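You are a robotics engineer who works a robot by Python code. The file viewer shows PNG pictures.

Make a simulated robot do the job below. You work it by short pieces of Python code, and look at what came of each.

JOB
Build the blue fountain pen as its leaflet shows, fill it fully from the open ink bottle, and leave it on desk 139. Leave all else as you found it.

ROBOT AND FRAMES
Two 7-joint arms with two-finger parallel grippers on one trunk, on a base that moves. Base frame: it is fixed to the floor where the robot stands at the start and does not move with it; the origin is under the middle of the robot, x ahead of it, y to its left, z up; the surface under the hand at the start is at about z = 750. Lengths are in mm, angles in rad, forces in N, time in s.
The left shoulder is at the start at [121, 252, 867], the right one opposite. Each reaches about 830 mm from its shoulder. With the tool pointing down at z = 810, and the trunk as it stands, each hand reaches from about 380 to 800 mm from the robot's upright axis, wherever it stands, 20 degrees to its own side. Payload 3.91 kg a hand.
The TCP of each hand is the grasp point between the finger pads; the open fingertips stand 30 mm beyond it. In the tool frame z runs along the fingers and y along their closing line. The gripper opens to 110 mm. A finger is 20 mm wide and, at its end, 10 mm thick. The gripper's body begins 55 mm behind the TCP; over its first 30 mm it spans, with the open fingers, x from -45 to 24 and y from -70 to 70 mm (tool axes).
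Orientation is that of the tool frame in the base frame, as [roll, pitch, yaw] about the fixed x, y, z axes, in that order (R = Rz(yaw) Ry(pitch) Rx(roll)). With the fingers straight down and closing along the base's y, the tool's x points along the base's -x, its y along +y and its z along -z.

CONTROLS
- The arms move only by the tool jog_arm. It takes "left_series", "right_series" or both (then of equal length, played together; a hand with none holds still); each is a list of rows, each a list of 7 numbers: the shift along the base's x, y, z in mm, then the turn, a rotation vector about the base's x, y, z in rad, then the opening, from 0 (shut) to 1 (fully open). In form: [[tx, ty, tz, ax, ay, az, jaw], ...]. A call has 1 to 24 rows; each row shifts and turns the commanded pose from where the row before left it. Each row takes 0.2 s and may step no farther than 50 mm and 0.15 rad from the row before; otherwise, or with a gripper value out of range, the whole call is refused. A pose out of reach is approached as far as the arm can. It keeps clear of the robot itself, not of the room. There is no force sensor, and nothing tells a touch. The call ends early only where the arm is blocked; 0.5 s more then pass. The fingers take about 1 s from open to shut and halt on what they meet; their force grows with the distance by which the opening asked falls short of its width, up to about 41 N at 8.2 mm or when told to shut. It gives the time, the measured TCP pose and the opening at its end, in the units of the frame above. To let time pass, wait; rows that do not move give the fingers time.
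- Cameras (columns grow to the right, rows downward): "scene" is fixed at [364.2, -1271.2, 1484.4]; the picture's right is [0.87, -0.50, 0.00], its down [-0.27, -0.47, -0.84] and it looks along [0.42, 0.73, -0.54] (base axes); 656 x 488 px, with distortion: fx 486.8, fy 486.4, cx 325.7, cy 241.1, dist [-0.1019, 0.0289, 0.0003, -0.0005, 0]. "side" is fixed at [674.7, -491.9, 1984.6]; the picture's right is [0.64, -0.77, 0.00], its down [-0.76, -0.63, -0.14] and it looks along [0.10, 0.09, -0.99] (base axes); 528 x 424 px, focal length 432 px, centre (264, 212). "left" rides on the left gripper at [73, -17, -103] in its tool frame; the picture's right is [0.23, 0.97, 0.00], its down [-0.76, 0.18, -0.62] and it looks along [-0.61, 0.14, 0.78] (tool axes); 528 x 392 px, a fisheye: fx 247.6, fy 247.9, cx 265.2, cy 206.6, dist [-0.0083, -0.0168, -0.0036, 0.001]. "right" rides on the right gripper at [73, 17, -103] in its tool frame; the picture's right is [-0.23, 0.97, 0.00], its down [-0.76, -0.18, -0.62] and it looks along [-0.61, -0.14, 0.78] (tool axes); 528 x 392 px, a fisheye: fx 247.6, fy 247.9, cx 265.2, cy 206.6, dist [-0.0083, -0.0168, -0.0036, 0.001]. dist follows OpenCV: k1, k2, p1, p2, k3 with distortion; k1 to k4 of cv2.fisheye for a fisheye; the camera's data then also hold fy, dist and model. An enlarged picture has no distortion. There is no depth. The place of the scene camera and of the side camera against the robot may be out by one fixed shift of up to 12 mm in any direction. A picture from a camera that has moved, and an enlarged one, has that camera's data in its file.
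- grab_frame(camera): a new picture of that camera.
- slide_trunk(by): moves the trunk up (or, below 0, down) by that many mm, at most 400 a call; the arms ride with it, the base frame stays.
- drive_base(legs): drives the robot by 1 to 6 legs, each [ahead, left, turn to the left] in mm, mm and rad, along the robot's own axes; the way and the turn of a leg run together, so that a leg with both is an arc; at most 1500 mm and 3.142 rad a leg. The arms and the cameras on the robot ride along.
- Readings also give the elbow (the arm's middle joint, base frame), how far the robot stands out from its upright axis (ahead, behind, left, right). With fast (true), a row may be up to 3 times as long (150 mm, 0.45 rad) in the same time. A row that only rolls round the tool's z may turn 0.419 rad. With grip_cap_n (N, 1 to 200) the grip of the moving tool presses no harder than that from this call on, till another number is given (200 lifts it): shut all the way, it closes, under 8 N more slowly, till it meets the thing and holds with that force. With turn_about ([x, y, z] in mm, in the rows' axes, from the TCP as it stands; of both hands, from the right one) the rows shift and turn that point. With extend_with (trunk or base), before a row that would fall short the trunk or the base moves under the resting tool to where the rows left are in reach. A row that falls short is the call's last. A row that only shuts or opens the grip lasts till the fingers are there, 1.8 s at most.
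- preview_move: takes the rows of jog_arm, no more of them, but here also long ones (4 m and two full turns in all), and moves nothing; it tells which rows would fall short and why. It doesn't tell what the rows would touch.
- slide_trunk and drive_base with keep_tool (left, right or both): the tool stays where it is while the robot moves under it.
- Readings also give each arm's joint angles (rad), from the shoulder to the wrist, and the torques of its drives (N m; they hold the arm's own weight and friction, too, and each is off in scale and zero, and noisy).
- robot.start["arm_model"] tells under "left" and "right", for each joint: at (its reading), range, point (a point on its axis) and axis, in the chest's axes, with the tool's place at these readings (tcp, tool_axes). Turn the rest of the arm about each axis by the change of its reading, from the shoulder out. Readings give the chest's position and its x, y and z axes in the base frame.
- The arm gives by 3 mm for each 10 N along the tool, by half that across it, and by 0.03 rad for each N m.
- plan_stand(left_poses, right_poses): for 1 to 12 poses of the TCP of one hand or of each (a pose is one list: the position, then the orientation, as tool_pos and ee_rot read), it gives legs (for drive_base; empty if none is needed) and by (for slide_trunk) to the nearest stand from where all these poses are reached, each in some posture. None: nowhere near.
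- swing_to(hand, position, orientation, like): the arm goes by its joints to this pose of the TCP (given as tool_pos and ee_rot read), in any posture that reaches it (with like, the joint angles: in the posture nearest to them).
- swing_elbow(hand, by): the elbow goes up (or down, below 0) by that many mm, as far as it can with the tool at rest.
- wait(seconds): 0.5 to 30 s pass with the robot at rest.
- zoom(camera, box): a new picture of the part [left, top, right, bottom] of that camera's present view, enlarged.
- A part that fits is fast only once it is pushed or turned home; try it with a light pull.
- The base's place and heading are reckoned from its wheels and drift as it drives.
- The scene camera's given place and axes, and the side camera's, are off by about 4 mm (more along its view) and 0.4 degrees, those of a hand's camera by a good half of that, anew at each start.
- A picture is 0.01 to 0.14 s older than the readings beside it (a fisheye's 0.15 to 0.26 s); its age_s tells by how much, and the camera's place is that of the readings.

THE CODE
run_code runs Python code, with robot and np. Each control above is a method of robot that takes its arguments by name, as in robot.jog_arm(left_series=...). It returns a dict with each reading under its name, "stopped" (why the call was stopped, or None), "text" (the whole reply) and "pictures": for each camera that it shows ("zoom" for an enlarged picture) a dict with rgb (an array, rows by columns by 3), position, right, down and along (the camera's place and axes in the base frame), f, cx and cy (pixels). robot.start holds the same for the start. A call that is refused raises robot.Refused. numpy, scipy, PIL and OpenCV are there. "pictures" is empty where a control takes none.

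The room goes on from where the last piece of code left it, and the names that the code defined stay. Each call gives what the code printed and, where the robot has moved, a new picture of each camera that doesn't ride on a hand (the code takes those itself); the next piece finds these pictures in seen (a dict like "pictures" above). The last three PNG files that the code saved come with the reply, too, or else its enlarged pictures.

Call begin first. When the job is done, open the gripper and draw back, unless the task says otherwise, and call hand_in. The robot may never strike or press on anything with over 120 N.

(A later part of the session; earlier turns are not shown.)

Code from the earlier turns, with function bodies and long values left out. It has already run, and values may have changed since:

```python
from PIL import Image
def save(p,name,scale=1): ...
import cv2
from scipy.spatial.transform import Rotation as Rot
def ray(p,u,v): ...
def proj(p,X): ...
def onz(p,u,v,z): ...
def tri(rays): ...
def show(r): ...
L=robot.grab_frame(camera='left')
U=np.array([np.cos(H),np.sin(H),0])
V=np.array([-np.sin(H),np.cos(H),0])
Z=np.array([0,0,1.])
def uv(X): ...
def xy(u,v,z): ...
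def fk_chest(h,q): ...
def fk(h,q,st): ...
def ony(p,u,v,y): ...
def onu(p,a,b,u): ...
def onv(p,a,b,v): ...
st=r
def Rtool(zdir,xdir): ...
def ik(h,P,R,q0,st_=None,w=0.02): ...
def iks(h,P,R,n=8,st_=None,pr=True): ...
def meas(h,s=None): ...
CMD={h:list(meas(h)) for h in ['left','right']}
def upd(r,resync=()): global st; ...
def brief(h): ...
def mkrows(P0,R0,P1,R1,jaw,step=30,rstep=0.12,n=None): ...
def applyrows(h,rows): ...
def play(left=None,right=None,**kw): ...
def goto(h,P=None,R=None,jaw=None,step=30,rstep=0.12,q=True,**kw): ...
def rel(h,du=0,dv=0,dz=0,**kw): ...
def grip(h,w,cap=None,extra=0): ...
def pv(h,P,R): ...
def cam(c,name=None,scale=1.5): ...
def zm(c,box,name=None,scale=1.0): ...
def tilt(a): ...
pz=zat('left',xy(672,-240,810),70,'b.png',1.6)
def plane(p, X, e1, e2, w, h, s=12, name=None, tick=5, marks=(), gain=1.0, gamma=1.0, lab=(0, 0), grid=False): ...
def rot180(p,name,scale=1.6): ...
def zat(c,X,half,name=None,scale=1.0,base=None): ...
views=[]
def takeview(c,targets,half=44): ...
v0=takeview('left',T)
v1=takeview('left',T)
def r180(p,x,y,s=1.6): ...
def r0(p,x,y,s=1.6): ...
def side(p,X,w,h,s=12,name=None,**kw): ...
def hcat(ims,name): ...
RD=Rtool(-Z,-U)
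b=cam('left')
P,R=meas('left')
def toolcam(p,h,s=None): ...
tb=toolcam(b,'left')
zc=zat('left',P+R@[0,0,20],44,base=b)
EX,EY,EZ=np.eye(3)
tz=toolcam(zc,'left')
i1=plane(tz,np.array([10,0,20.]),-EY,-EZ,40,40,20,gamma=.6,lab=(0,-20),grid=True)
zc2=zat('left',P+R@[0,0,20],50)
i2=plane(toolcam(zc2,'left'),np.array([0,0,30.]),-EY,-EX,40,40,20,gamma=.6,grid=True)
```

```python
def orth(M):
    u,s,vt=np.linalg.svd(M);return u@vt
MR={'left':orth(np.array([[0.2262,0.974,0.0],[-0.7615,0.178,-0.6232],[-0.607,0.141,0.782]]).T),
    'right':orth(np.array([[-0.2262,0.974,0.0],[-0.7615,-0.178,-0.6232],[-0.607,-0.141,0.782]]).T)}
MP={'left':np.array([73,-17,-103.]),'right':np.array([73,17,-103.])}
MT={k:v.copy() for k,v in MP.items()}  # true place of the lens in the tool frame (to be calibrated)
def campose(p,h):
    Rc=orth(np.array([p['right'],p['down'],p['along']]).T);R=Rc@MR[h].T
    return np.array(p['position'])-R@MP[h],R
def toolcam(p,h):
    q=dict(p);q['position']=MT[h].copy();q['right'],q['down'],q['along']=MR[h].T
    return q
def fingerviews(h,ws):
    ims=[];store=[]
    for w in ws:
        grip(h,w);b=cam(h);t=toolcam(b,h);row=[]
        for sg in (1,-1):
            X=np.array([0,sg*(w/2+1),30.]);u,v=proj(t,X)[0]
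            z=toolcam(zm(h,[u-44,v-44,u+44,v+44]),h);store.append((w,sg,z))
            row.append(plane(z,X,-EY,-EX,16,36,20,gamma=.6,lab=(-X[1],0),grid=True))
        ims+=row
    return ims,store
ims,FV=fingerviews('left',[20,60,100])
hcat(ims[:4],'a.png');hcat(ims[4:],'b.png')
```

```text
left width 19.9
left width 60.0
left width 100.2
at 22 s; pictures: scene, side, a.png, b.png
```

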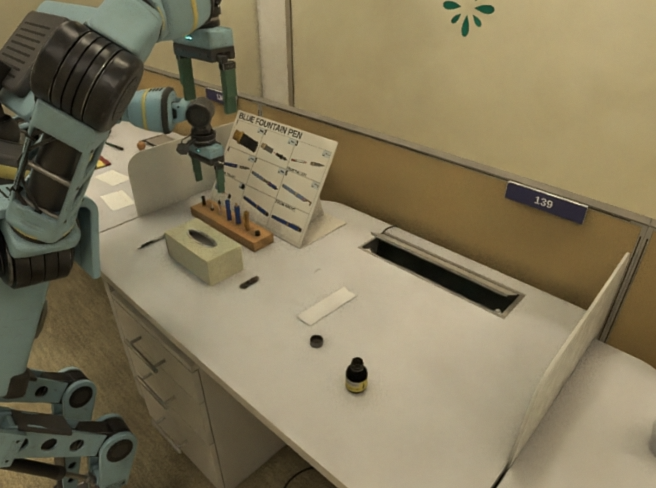

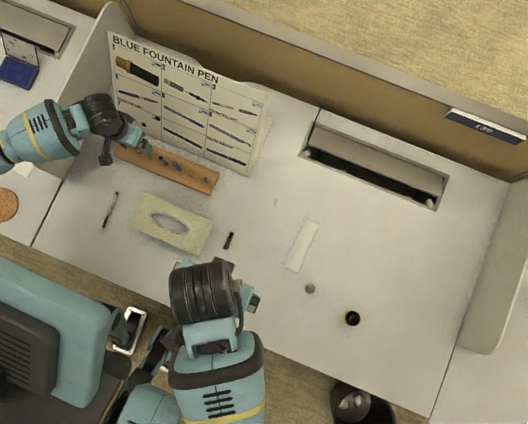

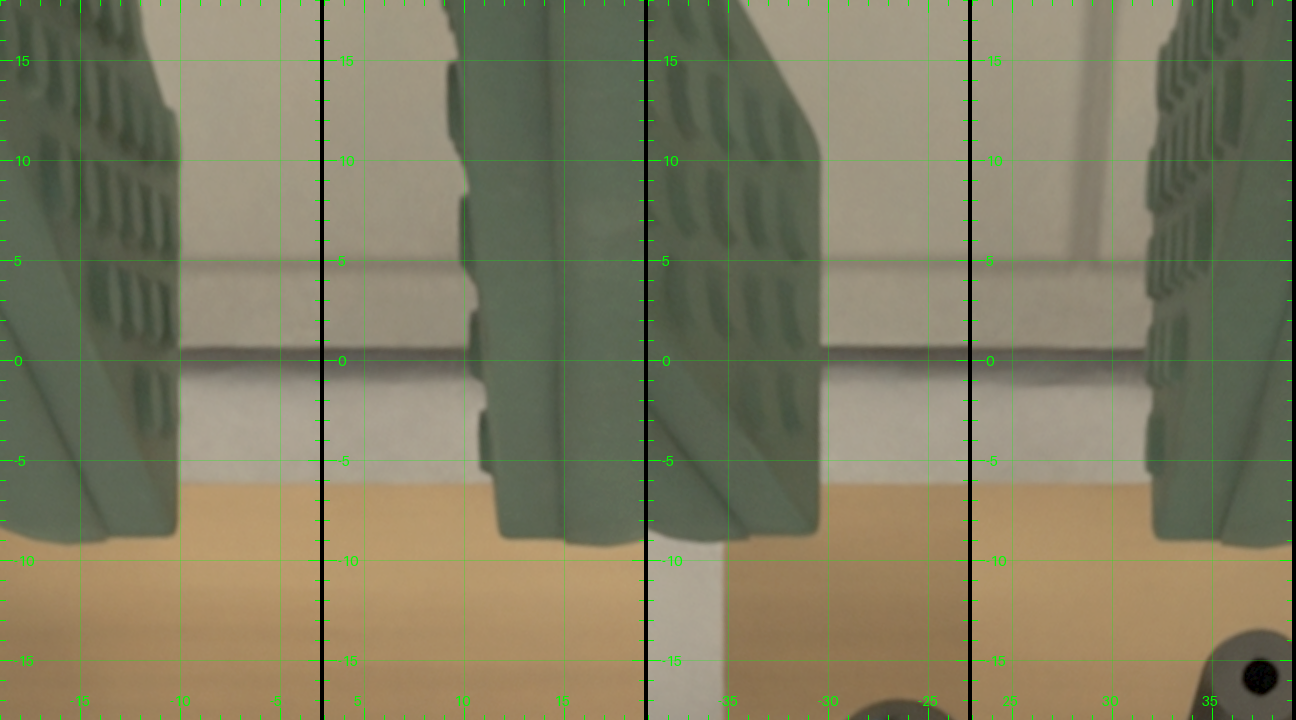

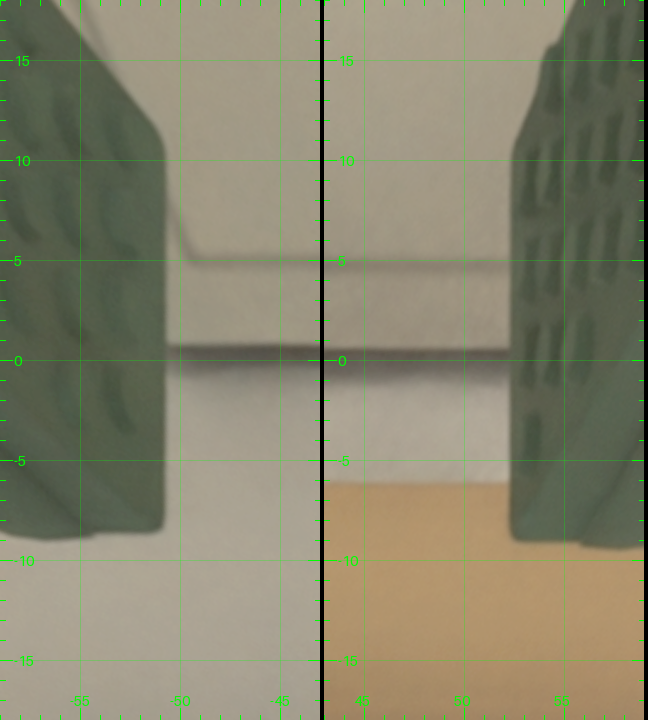

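```python
MT['left']=np.array([73.3,-16.0,-101.5])
def fix(p,h):
    if 'P' in p: 
        q=dict(p);q['position']=q['P']+q['R']@MT[h];return q
    P,R=campose(p,h);q=dict(p);q['P']=P;q['R']=R;q['position']=P+R@MT[h];q['right'],q['down'],q['along']=(R@MR[h]).T
    return q
def cam(c,name=None,scale=1.5):
    p=robot.grab_frame(camera=c)['pictures'][c]
    if name: save(p,name,scale)
    return fix(p,c) if c in MT else p
def zm(c,box,name=None,scale=1.0):
    p=robot.zoom(camera=c,box=[int(round(b)) for b in box])['pictures']['zoom']
    if name: save(p,name,scale)
    return fix(p,c) if c in MT else p
def settle(s=0.5): upd(robot.wait(seconds=s))
F=lambda p:fix(p,'left')
for n,a,b in [('sec',r180(F(v1['sec']),470,140),r0(F(pz),717,572)),('nibtip',r180(F(v1['sec']),737,258),r0(F(pz),538,513)),('con',r180(F(v1['con']),580,133),r0(F(pz),344,528)),('conbase',r180(F(v1['con']),517,478),r0(F(pz),364,412)),('rackBL',r180(F(v1['sec']),418,165),r0(F(pz),741,635)),('bar',r180(F(v1['bar']),193,73),r180(F(v0['bar']),245,181))]:
    X,e=tri([a,b]);print(n,uv(X),e)
grip('left',22)
def where(h):
    b=cam(h);print(h,'campose',uv(b['P']).round(2),'cmd',uv(CMD[h][0]).round(2),'read',uv(meas(h)[0]).round(1),'rot',np.round(uv(Rot.from_matrix(b['R']@CMD[h][1].T).as_rotvec()),4).tolist());return b
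b=where('left')
goto('left',xy(677,-212.2,850),RD,q=False);settle();b=where('left')
def top(p,X,w,h,s=20,name=None,**kw):
    c=uv(X);return plane(p,X,-V,U,w,h,s,name,lab=(-c[1],c[0]),**kw)
def circ(X,r,ax=Z,n=48):
    a=np.cross(ax,[1,0.3,0.1]);a/=np.linalg.norm(a);b=np.cross(ax,a);t=np.linspace(0,2*np.pi,n+1)
    return np.array(X)+r*(np.cos(t)[:,None]*a+np.sin(t)[:,None]*b)
v2=takeview('left',{'sec':xy(678,-170,805),'nib':xy(678,-212,790),'con':xy(678,-254,810)})
hcat([top(v2['sec'],xy(678,-170.2,811),20,20,gamma=.6,grid=True),top(v2['nib'],xy(678,-212.2,787.5),20,20,gamma=.6,grid=True),top(v2['con'],xy(678,-254,826.5),20,20,gamma=.6,grid=True)],'a.png')
```

```text
sec [ 676.55 -169.82  811.59] [0.21, 0.21]
nibtip [ 677.36 -211.8   804.82] [0.2, 0.2]
con [ 677.35 -252.88  826.98] [0.3, 0.3]
conbase [ 676.83 -252.91  783.47] [0.33, 0.33]
rackBL [ 710.4  -146.6   783.52] [0.05, 0.05]
bar [ 678.21 -294.88  840.6 ] [0.52, 0.52]
left width 21.7
left campose [ 680.33 -212.55  888.28] cmd [ 678.  -212.2  890. ] read [ 678.3 -211.7  888.9] rot [0.0029, -0.0004, -0.0001]
left campose [ 680.46 -212.09  848.98] cmd [ 677.  -212.2  850. ] read [ 679.3 -212.2  848.8] rot [0.0042, 0.0013, -0.0001]
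at 24 s; pictures: scene, side, a.png
```

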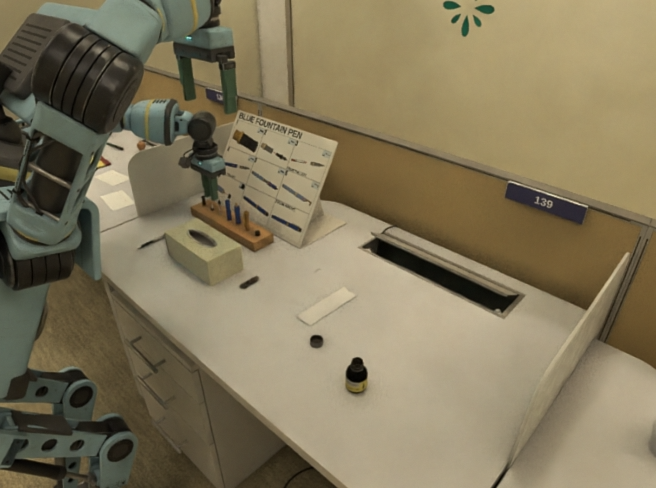

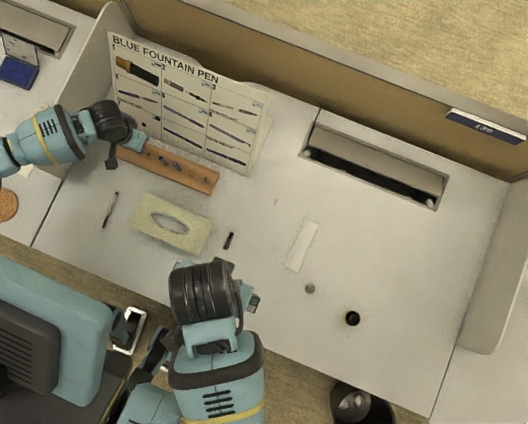

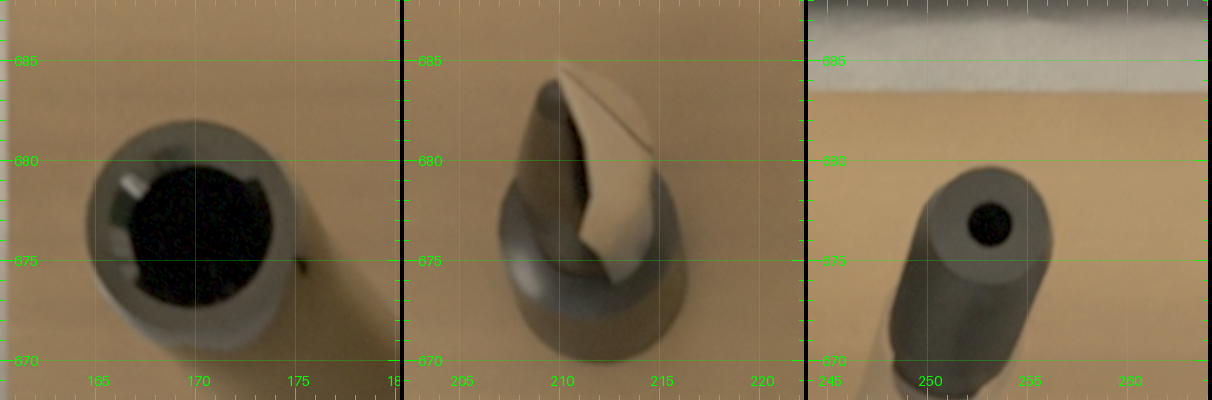

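```python
def pose(h):
    b=cam(h);return b['P'],b['R']
def servo(h,P,R,tol=0.25,rtol=0.003,n=5,v=False,maxc=6,**kw):
    for i in range(n):
        p,r_=pose(h);e=P-p;er=Rot.from_matrix(R@r_.T).as_rotvec()
        if v: print('  err',uv(e).round(2),np.round(uv(er),4).tolist())
        if np.linalg.norm(e)<tol and np.linalg.norm(er)<rtol: break
        if np.linalg.norm(e)>maxc: print('servo: error too large',uv(e));break
        if not goto(h,CMD[h][0]+e,Rot.from_rotvec(er).as_matrix()@CMD[h][1],q=False,**kw): break
    p,r_=pose(h);print(h,'at',uv(p).round(2),'err',uv(P-p).round(2),np.round(uv(Rot.from_matrix(R@r_.T).as_rotvec()),4).tolist(),'t',st['time'])
def mv(h,P,R=None,fine=True,step=30,rstep=0.12,**kw):
    p,r_=pose(h)
    if R is None: R=r_
    ok=goto(h,CMD[h][0]+(P-p),R@r_.T@CMD[h][1],q=False,step=step,rstep=rstep)
    if ok and fine: servo(h,P,R,**kw)
    return ok
NIB=(676.8,-211.6);SEC=(676.6,-169.9);CON=(677.0,-253.0)
mv('left',xy(*NIB,838),RD,v=True)
mv('left',xy(*NIB,818),RD,v=True,step=10)
def look(h,X,name='a.png',half=44):
    z=zat(h,X,half);rot180(z,name);return z
z=look('left',xy(*NIB,792))
zs=zat('scene',xy(*NIB,800),30,'b.png',1.3)
```

```text
err [ 1.93  0.36 -1.14] [-0.0038, -0.0017, 0.0013]
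  err [-0.53 -1.71 -0.29] [0.0083, -0.001, 0.0017]
  err [0.07 1.16 0.04] [0.0024, 0.0042, 0.0026]
  err [ 0.94 -0.9   1.88] [-0.0039, -0.002, -0.0065]
  err [-0.89  0.43 -0.71] [-0.0035, -0.002, -0.0003]
left at [ 677.37 -211.44  838.34] err [-0.57 -0.16 -0.34] [0.0019, 0.0051, 0.0013] t 27.7
  err [1.18 1.12 0.75] [0.0013, -0.0032, 0.0022]
  err [-0.08 -2.55 -0.18] [0.0043, -0.002, -0.0]
  err [-0.56  2.07 -0.71] [-0.0028, 0.0063, 0.0004]
  err [ 0.56 -0.14  1.08] [0.0011, -0.0009, 0.0022]
  err [-0.74 -1.11 -0.57] [0.0023, -0.0012, -0.0015]
left at [ 676.45 -212.62  818.66] err [ 0.35  1.02 -0.66] [0.0024, -0.0013, 0.0008] t 31.1
at 31 s; pictures: scene, side, a.png, b.png
```

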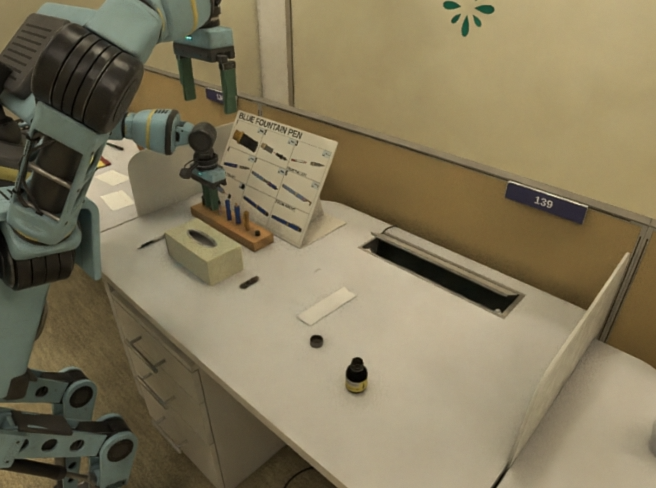

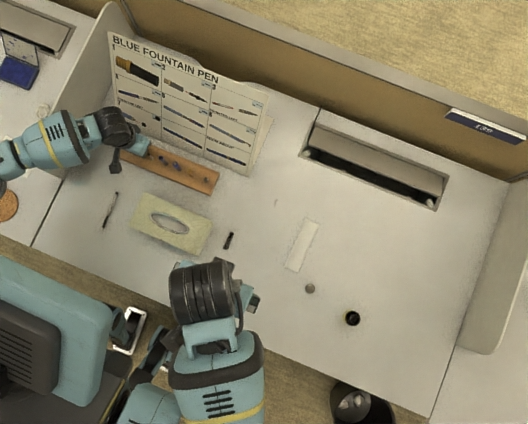

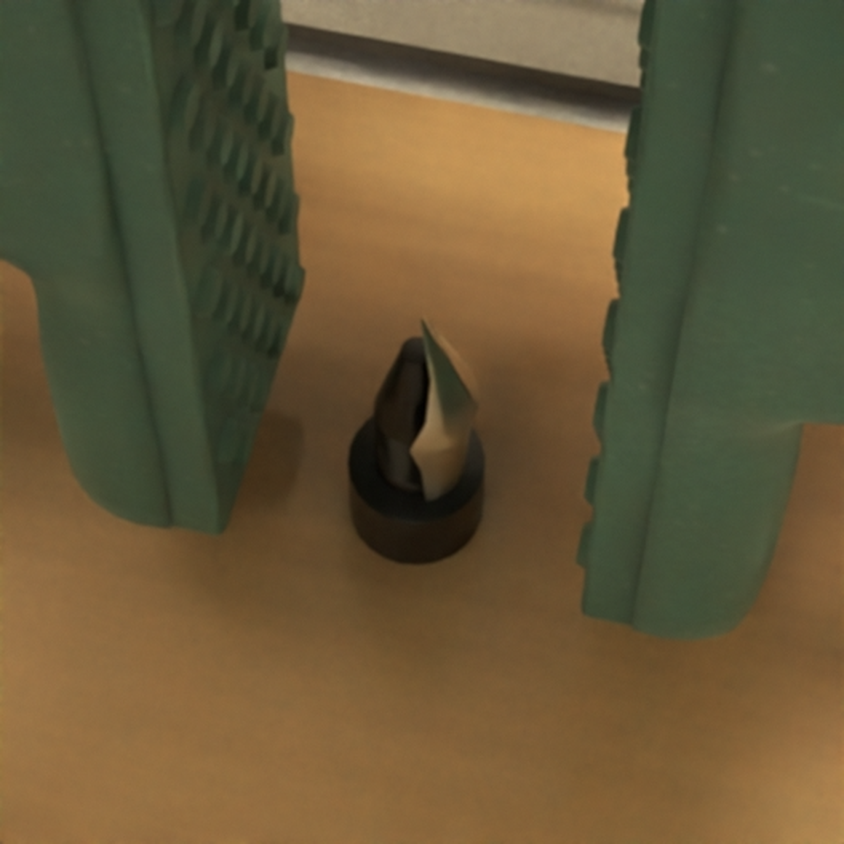

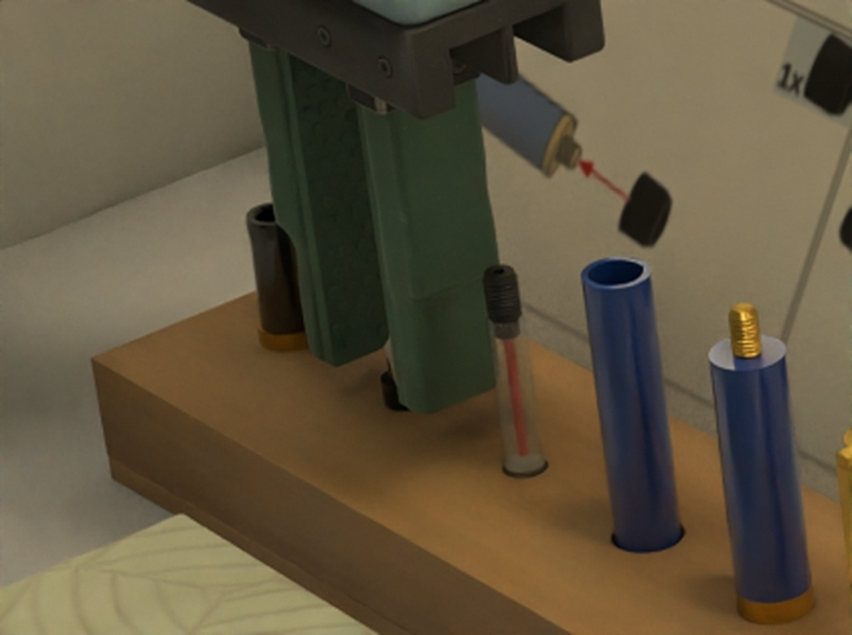

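```python
def gray(I): return cv2.cvtColor(np.array(I)[...,:3],cv2.COLOR_RGB2GRAY).astype(np.float32)
def match(T,I):
    m=cv2.matchTemplate(I,T,cv2.TM_CCOEFF_NORMED);_,s,_,(x,y)=cv2.minMaxLoc(m)
    def sub(a,b,c): return 0.5*(a-c)/(a-2*b+c) if abs(a-2*b+c)>1e-9 else 0
    dx=sub(m[y,x-1],m[y,x],m[y,x+1]) if 0<x<m.shape[1]-1 else 0
    dy=sub(m[y-1,x],m[y,x],m[y+1,x]) if 0<y<m.shape[0]-1 else 0
    return x+dx,y+dy,s
tb=toolcam(cam('left'),'left');u0,v0_=proj(tb,[0,0,30])[0];BOXL=[u0-44,v0_-44,u0+44,v0_+44]
def nibimg():
    z=zm('left',BOXL);return gray(plane(toolcam(z,'left'),np.array([0,0,32.]),-EY,-EX,30,30,16)),z
settle();I0,z0=nibimg();T0=I0[120:360,150:330]
c0=CMD['left'][0].copy();log=[]
for d in [(0,0,0),(0,1,0),(0,.5,0),(0,-.5,0),(0,-1,0),(0,-1,0),(0,1,0),(1,0,0),(.5,0,0),(-.5,0,0),(-1,0,0),(-1,0,0),(1,0,0),(0,0,2),(0,0,-2)]:
    rel('left',*d,q=False);I,z=nibimg();x,y,s=match(T0,I);settle();I2,z2=nibimg();x2,y2,s=match(T0,I2)
    print(uv(CMD['left'][0]-c0).round(1),'vis du,dv',np.round([(y-120)/16,(x-150)/16],2),np.round([(y2-120)/16,(x2-150)/16],2),'cam',uv(z['P']-z0['P']).round(2),uv(z2['P']-z0['P']).round(2),'read',uv(meas('left')[0]-z0['P']).round(1))
```

```text
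[0. 0. 0.] vis du,dv [0.01 0.04] [-0.02  0.04] cam [-0.01  0.01 -0.  ] [-0.01  0.   -0.11] read [ 0.2 -0.1 -0.2]
[0. 1. 0.] vis du,dv [-0.1   0.08] [-0.09  1.45] cam [0.14 1.02 0.26] [0.13 0.99 0.25] read [ 0.5  1.  -0.6]
[-0.   1.5  0. ] vis du,dv [-0.04  1.56] [-0.03  1.56] cam [0.15 1.11 0.25] [0.15 1.11 0.25] read [ 0.5  1.  -0.6]
[0. 1. 0.] vis du,dv [-0.03  1.56] [-0.03  1.54] cam [0.15 1.11 0.25] [0.12 1.01 0.25] read [ 0.5  1.  -0.6]
[0. 0. 0.] vis du,dv [-0.83  0.79] [-0.04  0.1 ] cam [ 0.4   0.34 -1.13] [ 0.25  0.24 -1.26] read [ 0.4 -0.6 -2.8]
[-0. -1.  0.] vis du,dv [-1.01 -0.79] [-0.21 -1.45] cam [-0.57 -1.19 -0.4 ] [-0.63 -1.3  -0.52] read [-0.5 -1.9 -1.4]
[0. 0. 0.] vis du,dv [-0.26 -1.52] [-0.24 -0.06] cam [ 1.14  0.47 -1.15] [ 1.14  0.45 -1.05] read [ 0.4 -1.1 -1.5]
[1. 0. 0.] vis du,dv [-0.21  0.03] [ 0.44 -0.7 ] cam [ 0.58 -0.81 -1.53] [ 0.45 -0.9  -1.64] read [ 1.7 -0.9 -0.7]
[1.5 0.  0. ] vis du,dv [1.15 0.  ] [ 1.76 -0.81] cam [ 0.61 -0.11 -0.94] [ 0.52 -0.06 -0.93] read [ 2.2 -0.7 -1.3]
[1. 0. 0.] vis du,dv [ 1.75 -0.73] [1.17 0.11] cam [ 1.34 -0.33 -0.64] [ 1.46 -0.37 -0.53] read [ 1.5 -0.2 -1.8]
[0. 0. 0.] vis du,dv [-1.01 -0.1 ] [-0.31  0.12] cam [-0.49 -0.25 -0.93] [-0.58 -0.35 -0.61] read [-0.8 -0.  -1.3]
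[-1. -0.  0.] vis du,dv [-0.23  0.17] [-0.91 -0.48] cam [-1.53 -0.64 -0.11] [-1.48 -0.54  0.01] read [-1.9 -0.4 -1.4]
[0. 0. 0.] vis du,dv [-0.79 -0.42] [ 0.49 -0.59] cam [ 1.25 -1.07 -1.81] [ 1.22 -1.15 -1.91] read [ 0.9 -0.5 -2.5]
[0. 0. 2.] vis du,dv [ 0.86 -0.48] [ 1.57 -0.26] cam [ 0.4  -0.84  1.03] [ 0.52 -0.78  1.02] read [ 0.2 -0.2  1. ]
[0. 0. 0.] vis du,dv [ 1.09 -0.29] [ 0.83 -0.41] cam [-0.49 -0.41 -0.73] [-0.52 -0.51 -1.04] read [ 0.  -0.4 -0.4]
at 46 s; pictures: scene, side, 169_zoom.png, 171_zoom.png, 173_zoom.png
```

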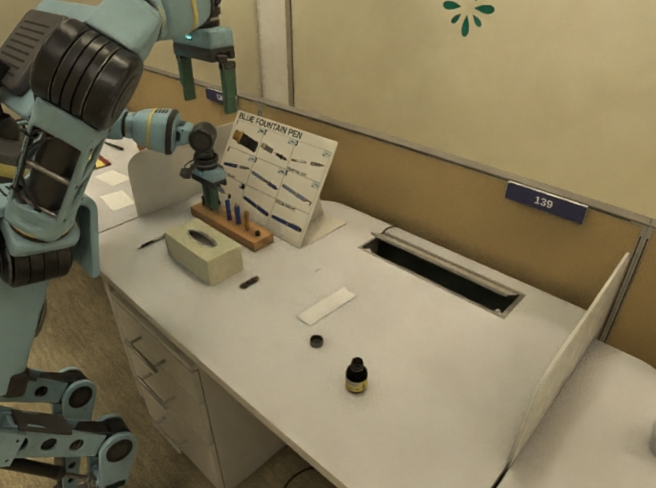

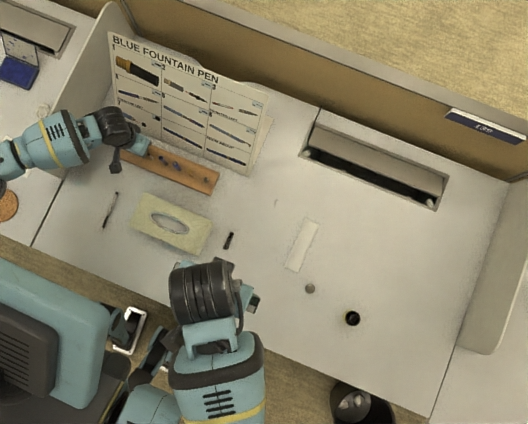

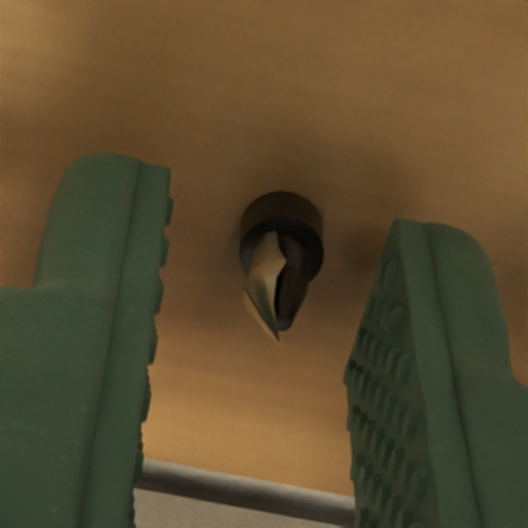

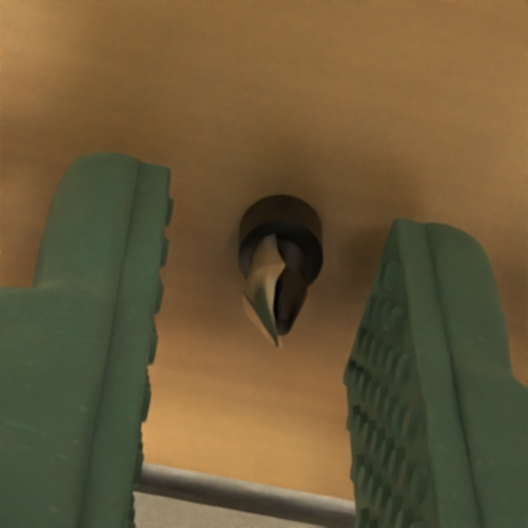

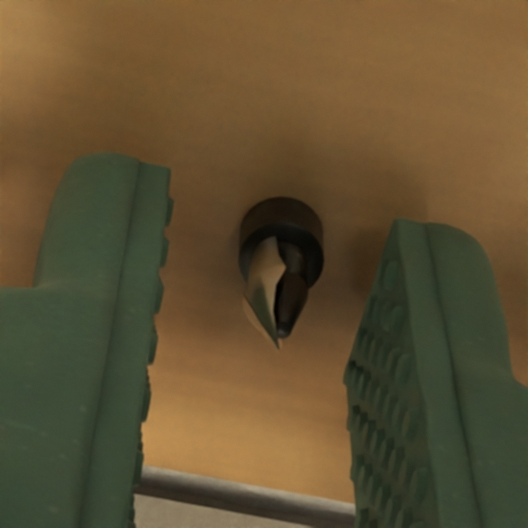

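```python
def tview(h,zplane,w=30,hh=30,s=20,c=(0,0),half=44,marks=(),z=None,**kw):
    # plane z=const of the tool frame; picture right = -y, up = -x
    X=np.array([c[0],c[1],zplane],float)
    if z is None:
        t=toolcam(cam(h),h);u,v=proj(t,X)[0]
        u=np.clip(u,half,528-half);v=np.clip(v,half,392-half)
        z=zm(h,[u-half,v-half,u+half,v+half])
    kw.setdefault('gamma',.6)
    return plane(toolcam(z,h),X,-EY,-EX,w,hh,s,lab=(-c[1],-c[0]),grid=True,marks=marks,**kw),z
RED=(255,40,40);YEL=(255,255,0);CY=(0,255,255)
rel('left',0,0.3,-4.5,step=3);settle();where('left')
I,z=tview('left',25,marks=[(circ([0,0,25],4.5),RED),(circ([0,0,31],4.5),YEL)]);I.save('a.png')
zs=zat('scene',xy(*NIB,790),20,'b.png',1.3);print(st['left_joint torques'])
```

```text
left uvz [ 675.9 -212.7  812.8] cmd [ 674.7 -212.8  814.3] roterr [-0.005, 0.0, -0.005] w 21.7 q [2.108, 0.253, -1.819, 1.033, 1.696, -1.351, 0.763] t 46.9
left campose [ 675.75 -210.84  813.01] cmd [ 674.66 -212.81  814.32] read [ 676.  -212.6  813. ] rot [-0.005, 0.0021, -0.0051]
[22.71, -1.73, 7.25, 0.4, 0.18, 0.03, 0.03]
at 47 s; pictures: scene, side, a.png, b.png
```

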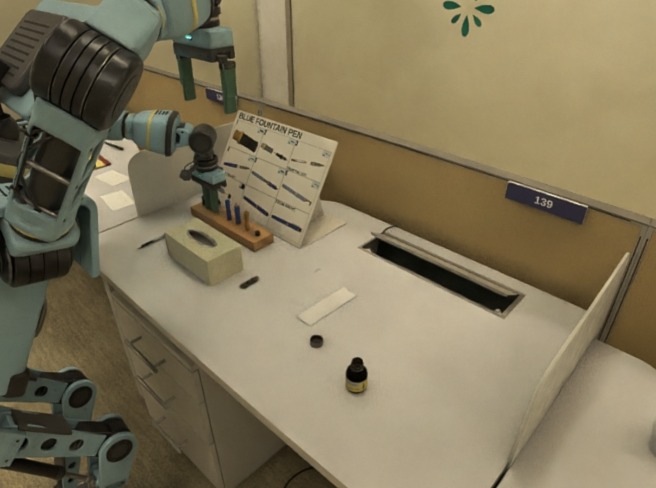

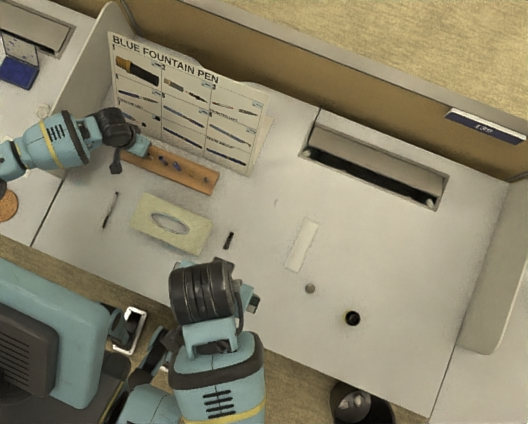

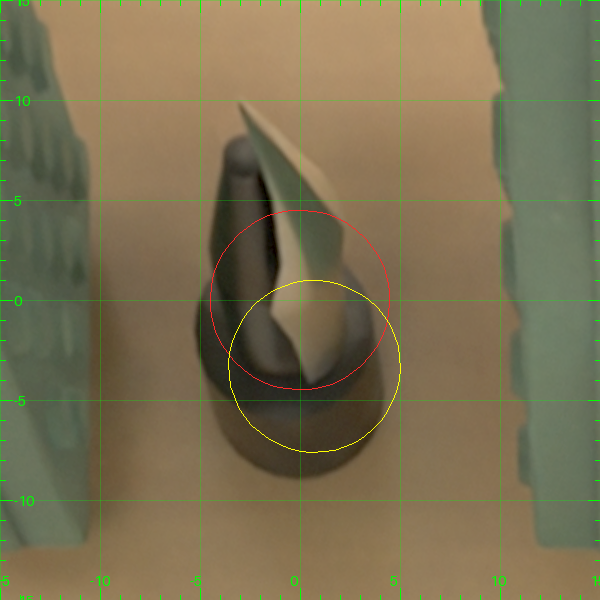

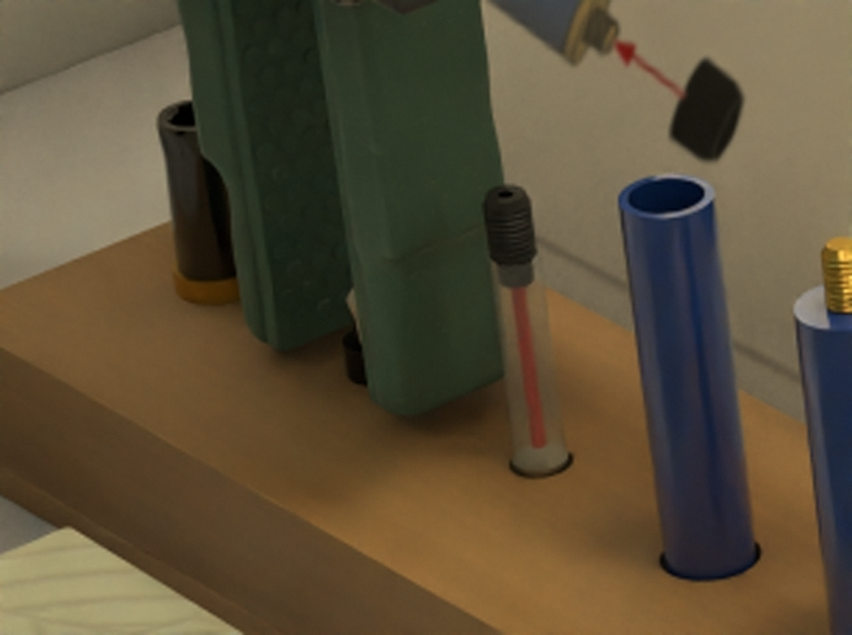

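```python
ims,FVR=fingerviews('right',[20,100])
hcat(ims,'a.png')
# tissue box corners from the scene and side cameras
zs=zm('scene',[155,205,255,295]);zd=zm('side',[120,180,230,265]);save(zs,'b.png');save(zd,'c.png')
```

```text
right width 20.4
right width 99.5
at 50 s; pictures: scene, side, a.png, b.png, c.png
```

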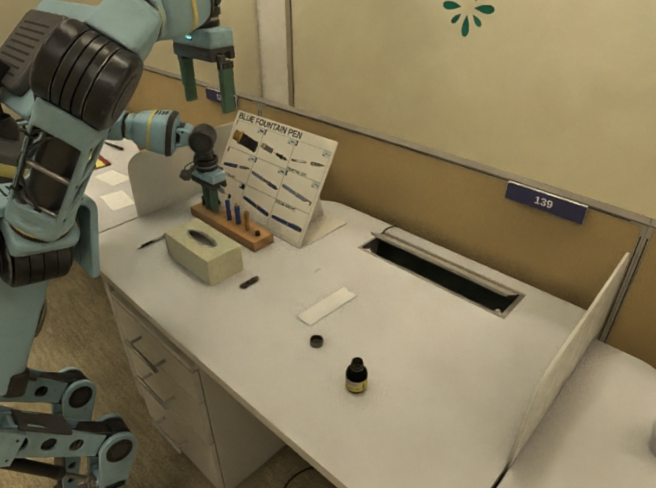

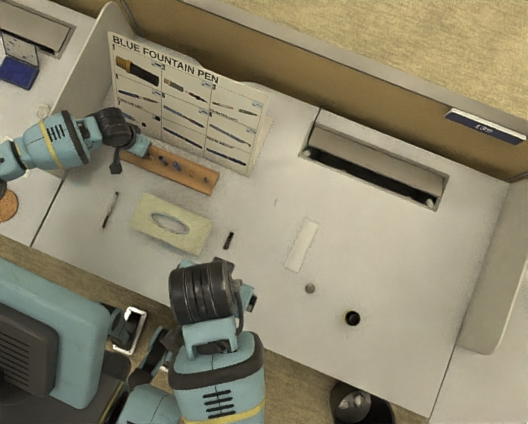

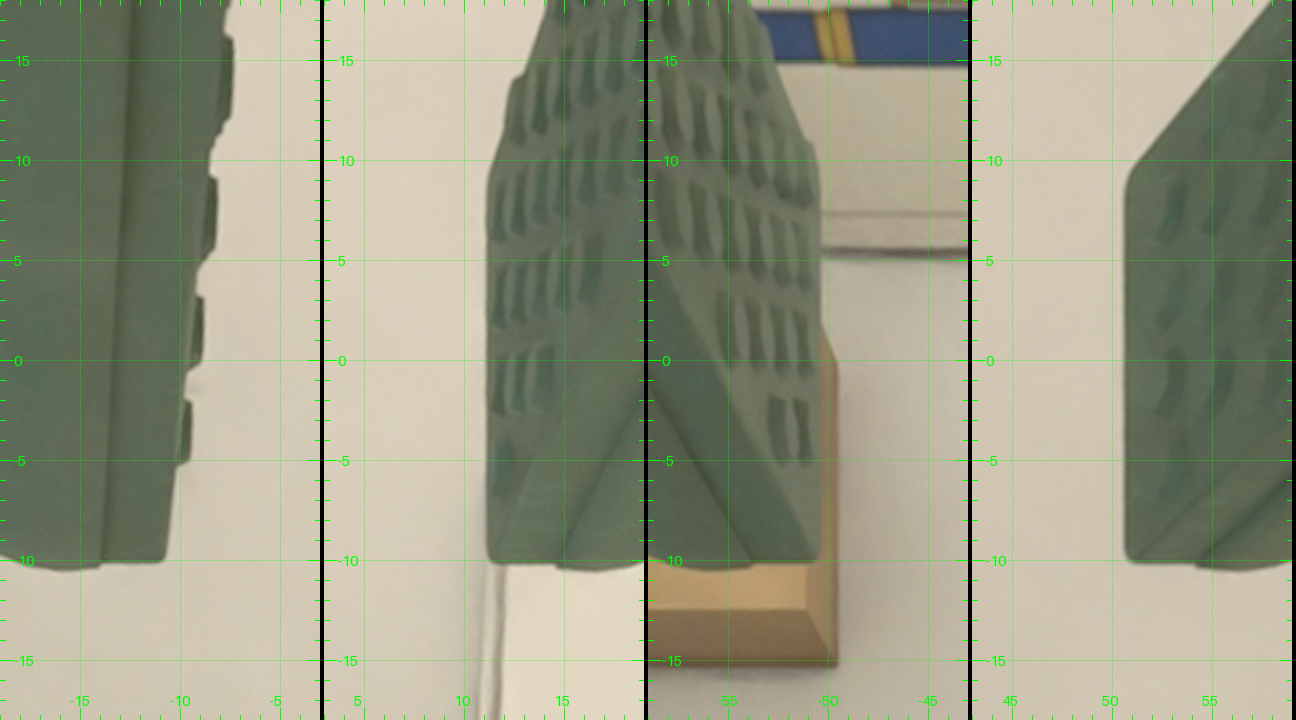

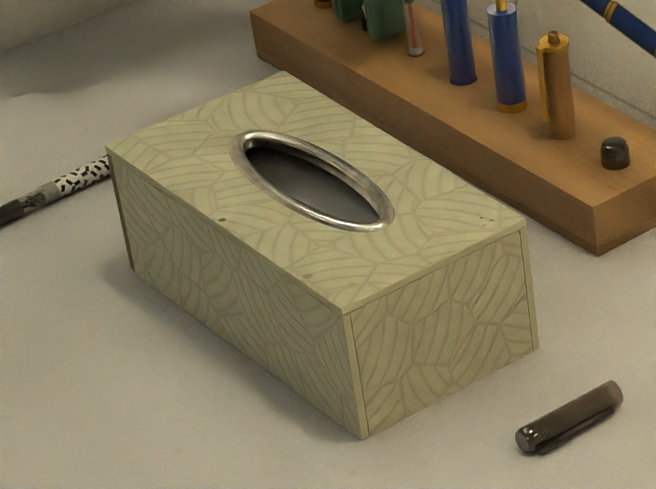

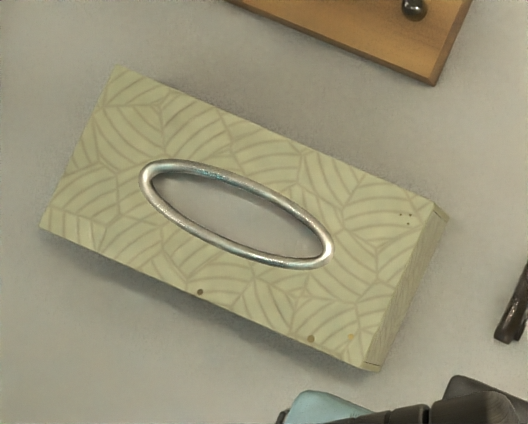

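```python
MT['right']=np.array([72.7,17.2,-103.])
for a,b in [((106,148),(40,226)),((283,71),(117,64)),((524,215),(434,203)),((342,310),(362,363))]:
    X,e=tri([ray(zs,*a),ray(zd,*b)]);print(uv(X),e)
print(uv(tri([ray(zs,598,255),ray(zd,435,86)])[0]),uv(onz(zs,362,440,750)))
def hor(az,pitch=0,roll=0):
    # tool pointing horizontally at azimuth az from U toward V, pitched down, camera up for roll=0
    d=np.cos(az)*U+np.sin(az)*V
    R=Rtool(d*np.cos(pitch)-Z*np.sin(pitch),Z*np.cos(pitch)+d*np.sin(pitch))
    return R@Rot.from_rotvec([0,0,roll]).as_matrix()
for nm,P,R in [('B up',xy(480,-380,960),hor(0.9)),('B up2',xy(480,-350,960),hor(1.3)),('B dn',xy(480,-380,960),hor(0.9,0,np.pi)),('B dn2',xy(480,-350,960),hor(1.3,0,np.pi))]:
    print(nm);iks('right',P,R,n=6)
print('A');iks('left',xy(480,-350,1020),RD,n=4);None
```

```text
[ 471.31 -281.87  823.73] [2.54, 2.54]
[ 571.69 -283.66  825.24] [2.93, 2.93]
[ 567.61 -482.35  828.78] [2.42, 2.42]
[ 469.41 -479.69  824.47] [3.34, 3.34]
[ 637.24 -442.79  754.17] [ 468.21 -474.32  750.  ]
B up
   [ 0.63  0.21 -0.34  2.42 -2.39  0.87 -0.28] err 0.0 0.000 elbow [ 166. -646.  753.]
   [-0.84  2.37  0.89  2.42  2.38  0.88  2.18] err 0.0 0.000 elbow [ 365. -802. 1105.]
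   [ 1.62 -0.09  0.21  0.03 -1.4   1.81 -2.18] err 197.4 0.910 elbow [ 417. -562.  944.]
   [ 2.34 -0.4   2.57  0.03 -2.19 -1.51 -3.  ] err 261.9 1.406 elbow [ 421. -470. 1122.]
B up2
   [ 1.15  0.71 -0.84  2.21 -1.68  0.4  -0.45] err 0.0 0.000 elbow [ 279. -786.  868.]
   [-0.86  2.37  0.97  2.21  1.69  0.48  2.85] err 0.0 0.000 elbow [ 367. -800. 1102.]
   [ 1.75 -0.14 -0.13  0.03 -1.34  1.9  -1.93] err 162.6 0.730 elbow [ 429. -536.  986.]
   [ 2.97  2.57  2.57  2.51 -0.1   0.18 -3.  ] err 219.9 0.540 elbow [ -60. -755.  844.]
B dn
   [ 0.56 -0.02 -0.22  2.42 -2.33  1.05  2.64] err 0.0 0.000 elbow [ 145. -574.  745.]
   [ 1.93  0.9  -1.83  2.42  2.53  0.69 -1.29] err 0.0 0.000 elbow [ 335. -829. 1025.]
   [-0.86  2.35  0.92  2.42 -0.75 -0.87  2.16] err 0.0 0.000 elbow [ 363. -805. 1099.]
   [-0.81  2.39  0.85  2.42  2.37  0.91 -0.93] err 0.0 0.000 elbow [ 368. -797. 1113.]
B dn2
   [ 1.62  0.88 -1.4   2.21 -2.48  0.01 -2.62] err 0.0 0.000 elbow [ 322. -822.  969.]
   [ 1.72  0.88 -1.51  2.21  1.72  0.06 -0.5 ] err 0.0 0.000 elbow [ 328. -824.  987.]
   [-0.82  2.39  0.92  2.21  1.7   0.52 -0.28] err 0.0 0.000 elbow [ 370. -795. 1111.]
   [ 2.64 -0.4   2.57  1.96 -1.29 -2.01 -2.75] err 126.5 0.243 elbow [ 394. -471. 1211.]
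A
   [ 2.44  0.19 -1.54  1.66  1.89 -1.63  1.48] err 0.0 0.000 elbow [ 425.  -48. 1182.]
   [ 2.97  0.01 -2.57  1.71  0.25  0.75  3.  ] err 56.9 0.672 elbow [ 348.  -93. 1310.]
   [ 2.36 -0.4   2.57  0.03 -2.2  -2.01  0.47] err 147.3 0.351 elbow [ 419. -196. 1128.]
at 50 s; pictures: none, as the robot has not moved
```

```python
def force(h,ref):
    q=st[h+'_joint angles'];p,R,pts,axs=fk(h,q,st)
    J=np.cross(axs,(p-pts)/1000.)
    d=np.array(st[h+'_joint torques'])-ref
    return uv(np.linalg.lstsq(J[:6],-d[:6],rcond=None)[0])
def tq(h): return np.array(st[h+'_joint torques'])
ref=tq('left')
for i in range(5):
    rel('left',0,0,-1.2,q=False);settle();b=cam('left')
    f=force('left',ref)
    print('cmd',uv(CMD['left'][0]).round(1),'cam',uv(b['P']).round(1),'read',uv(meas('left')[0]).round(1),tq('left'),f.round(1))
    if f[2]>7: break
I,z=tview('left',25,marks=[(circ([0,0,24],4.5),RED),(circ([0,0,30],4.5),YEL)]);I.save('a.png')
zs=zat('scene',xy(*NIB,790),20,'b.png',1.3)
```

```text
cmd [ 674.7 -212.8  813.1] cam [ 676.4 -212.8  812.1] read [ 677.1 -212.9  811.4] [22.2  -1.21  7.04  1.5   0.1   0.07 -0.03] [ 1.6 -1.2 -0.5]
cmd [ 674.7 -212.8  811.9] cam [ 676.3 -212.6  811.3] read [ 675.6 -213.1  810.5] [22.9  -2.65  7.15  1.23  0.09  0.08 -0.03] [ 0.1  0.7 -0.7]
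cmd [ 674.7 -212.8  810.7] cam [ 675.9 -212.6  809.5] read [ 676.4 -212.   811. ] [22.88 -2.3   7.01  0.73  0.    0.08  0.  ] [-0.9  0.3 -0.2]
cmd [ 674.7 -212.8  809.5] cam [ 675.9 -212.6  809.5] read [ 676.4 -212.   810.9] [21.01 -2.29  6.3   1.58  0.12  0.05  0.08] [1.  0.2 2.2]
cmd [ 674.7 -212.8  808.3] cam [ 677.7 -212.6  810.2] read [ 676.3 -212.1  810.9] [19.3  -2.28  5.25  1.21  0.27  0.32 -0.05] [-0.7  0.4  6.1]
at 54 s; pictures: scene, side, a.png, b.png
```

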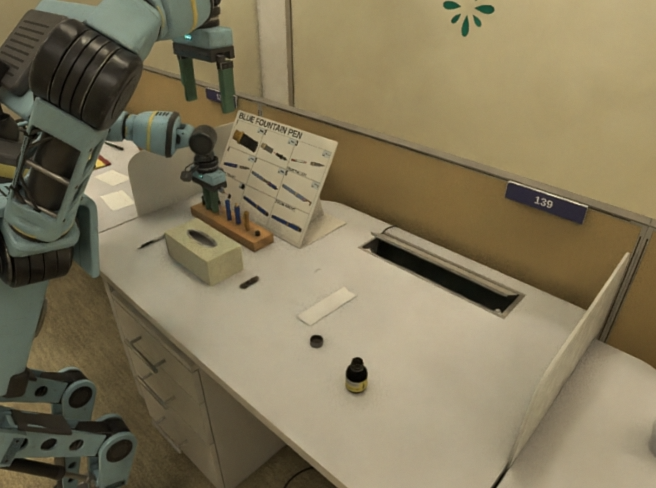

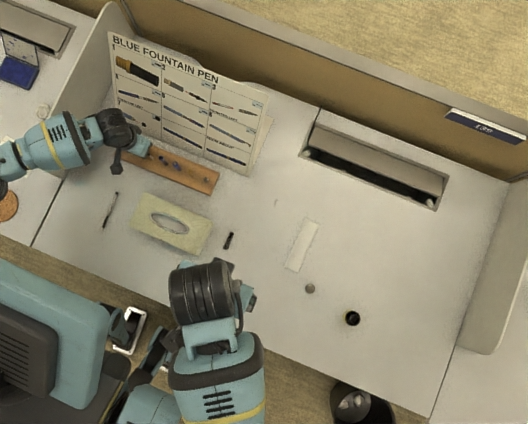

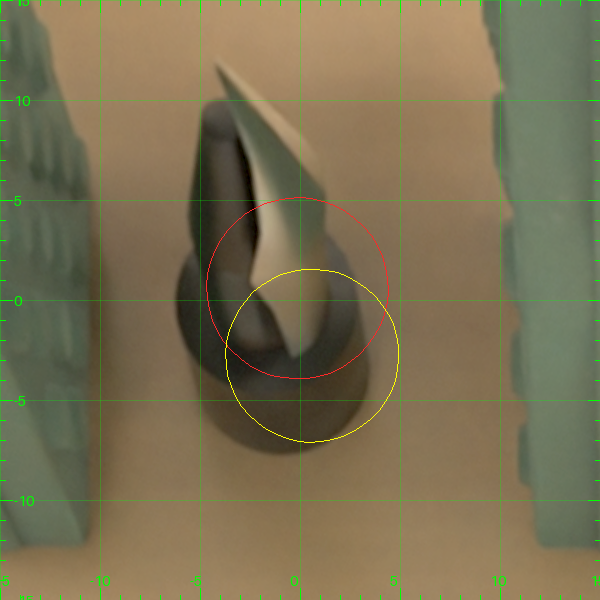

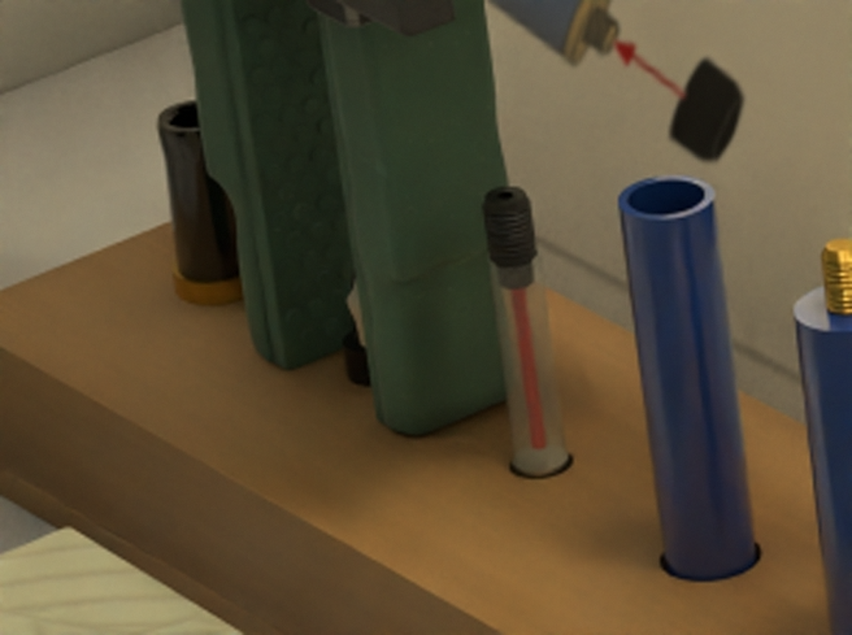

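```python
rel('left',0,0,3.2,q=False);rel('left',-0.3,1.2,0,q=False);settle();where('left');print(force('left',ref))
I,z=tview('left',25,marks=[(circ([0,0,24.8],4.5),RED),(circ([0,0,30.8],4.5),YEL)]);I.save('a.png')
```

```text
left campose [ 676.3  -209.57  811.54] cmd [ 674.36 -211.61  811.52] read [ 675.3 -211.7  811.1] rot [-0.0062, 0.004, -0.0027]
[-1.17  1.5   0.99]
at 56 s; pictures: scene, side, a.png
```

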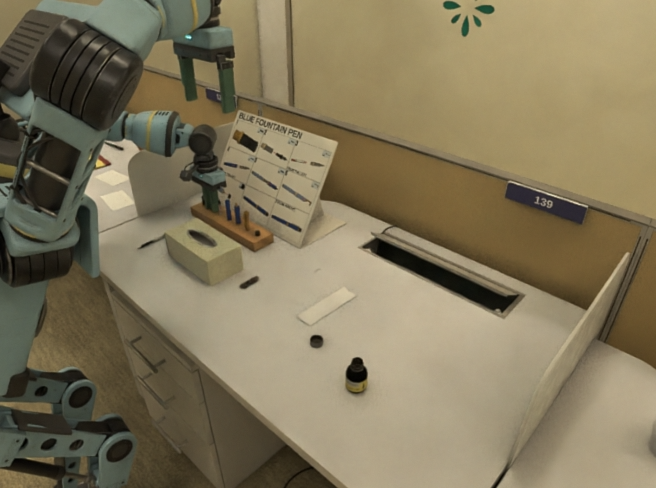

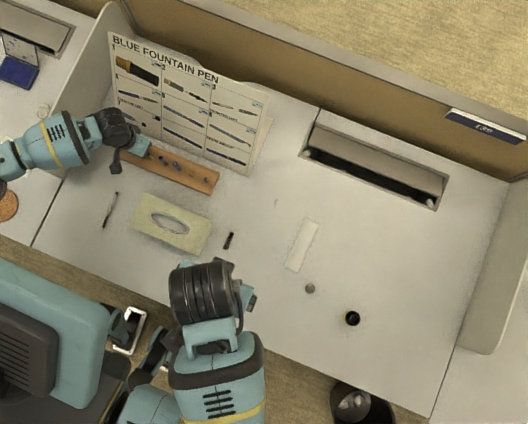

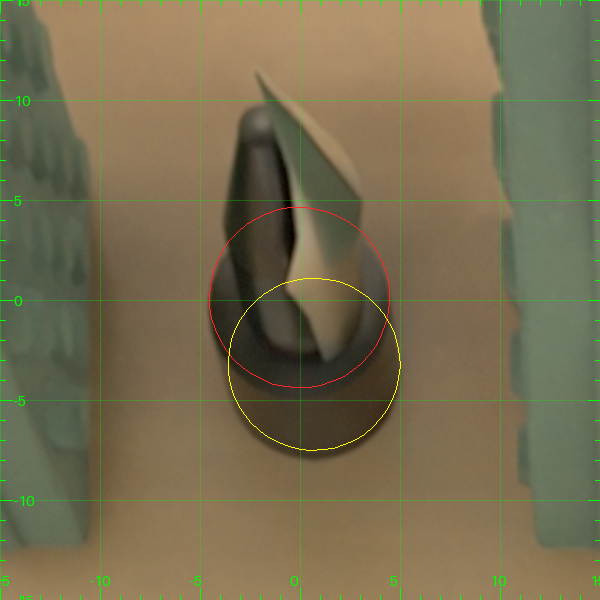

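```python
grip('left',0,cap=25);settle()
CN=CMD['left'][0].copy()
rel('left',0,0,6,step=3,q=False);settle();print(force('left',ref),st['left_width'])
rel('left',0,0,50,step=10);settle()
I,z=tview('left',31,w=24,hh=36,c=(3,0),marks=[(circ([0,0,24.8],4.5),RED),(circ([0,0,30.8],4.5),YEL)]);I.save('a.png')
P,R=pose('left')
zs=zat('scene',P-45*Z,20,'b.png',1.3)
```

```text
left width 7.8
[-0.21  0.7  -0.27] 7.8
left uvz [ 676.3 -210.4  866.1] cmd [ 674.4 -211.6  867.5] roterr [0.002, 0.001, -0.004] w 7.8 q [2.197, 0.276, -1.765, 1.077, 1.714, -1.457, 0.782] t 60.2
at 61 s; pictures: scene, side, a.png, b.png
```

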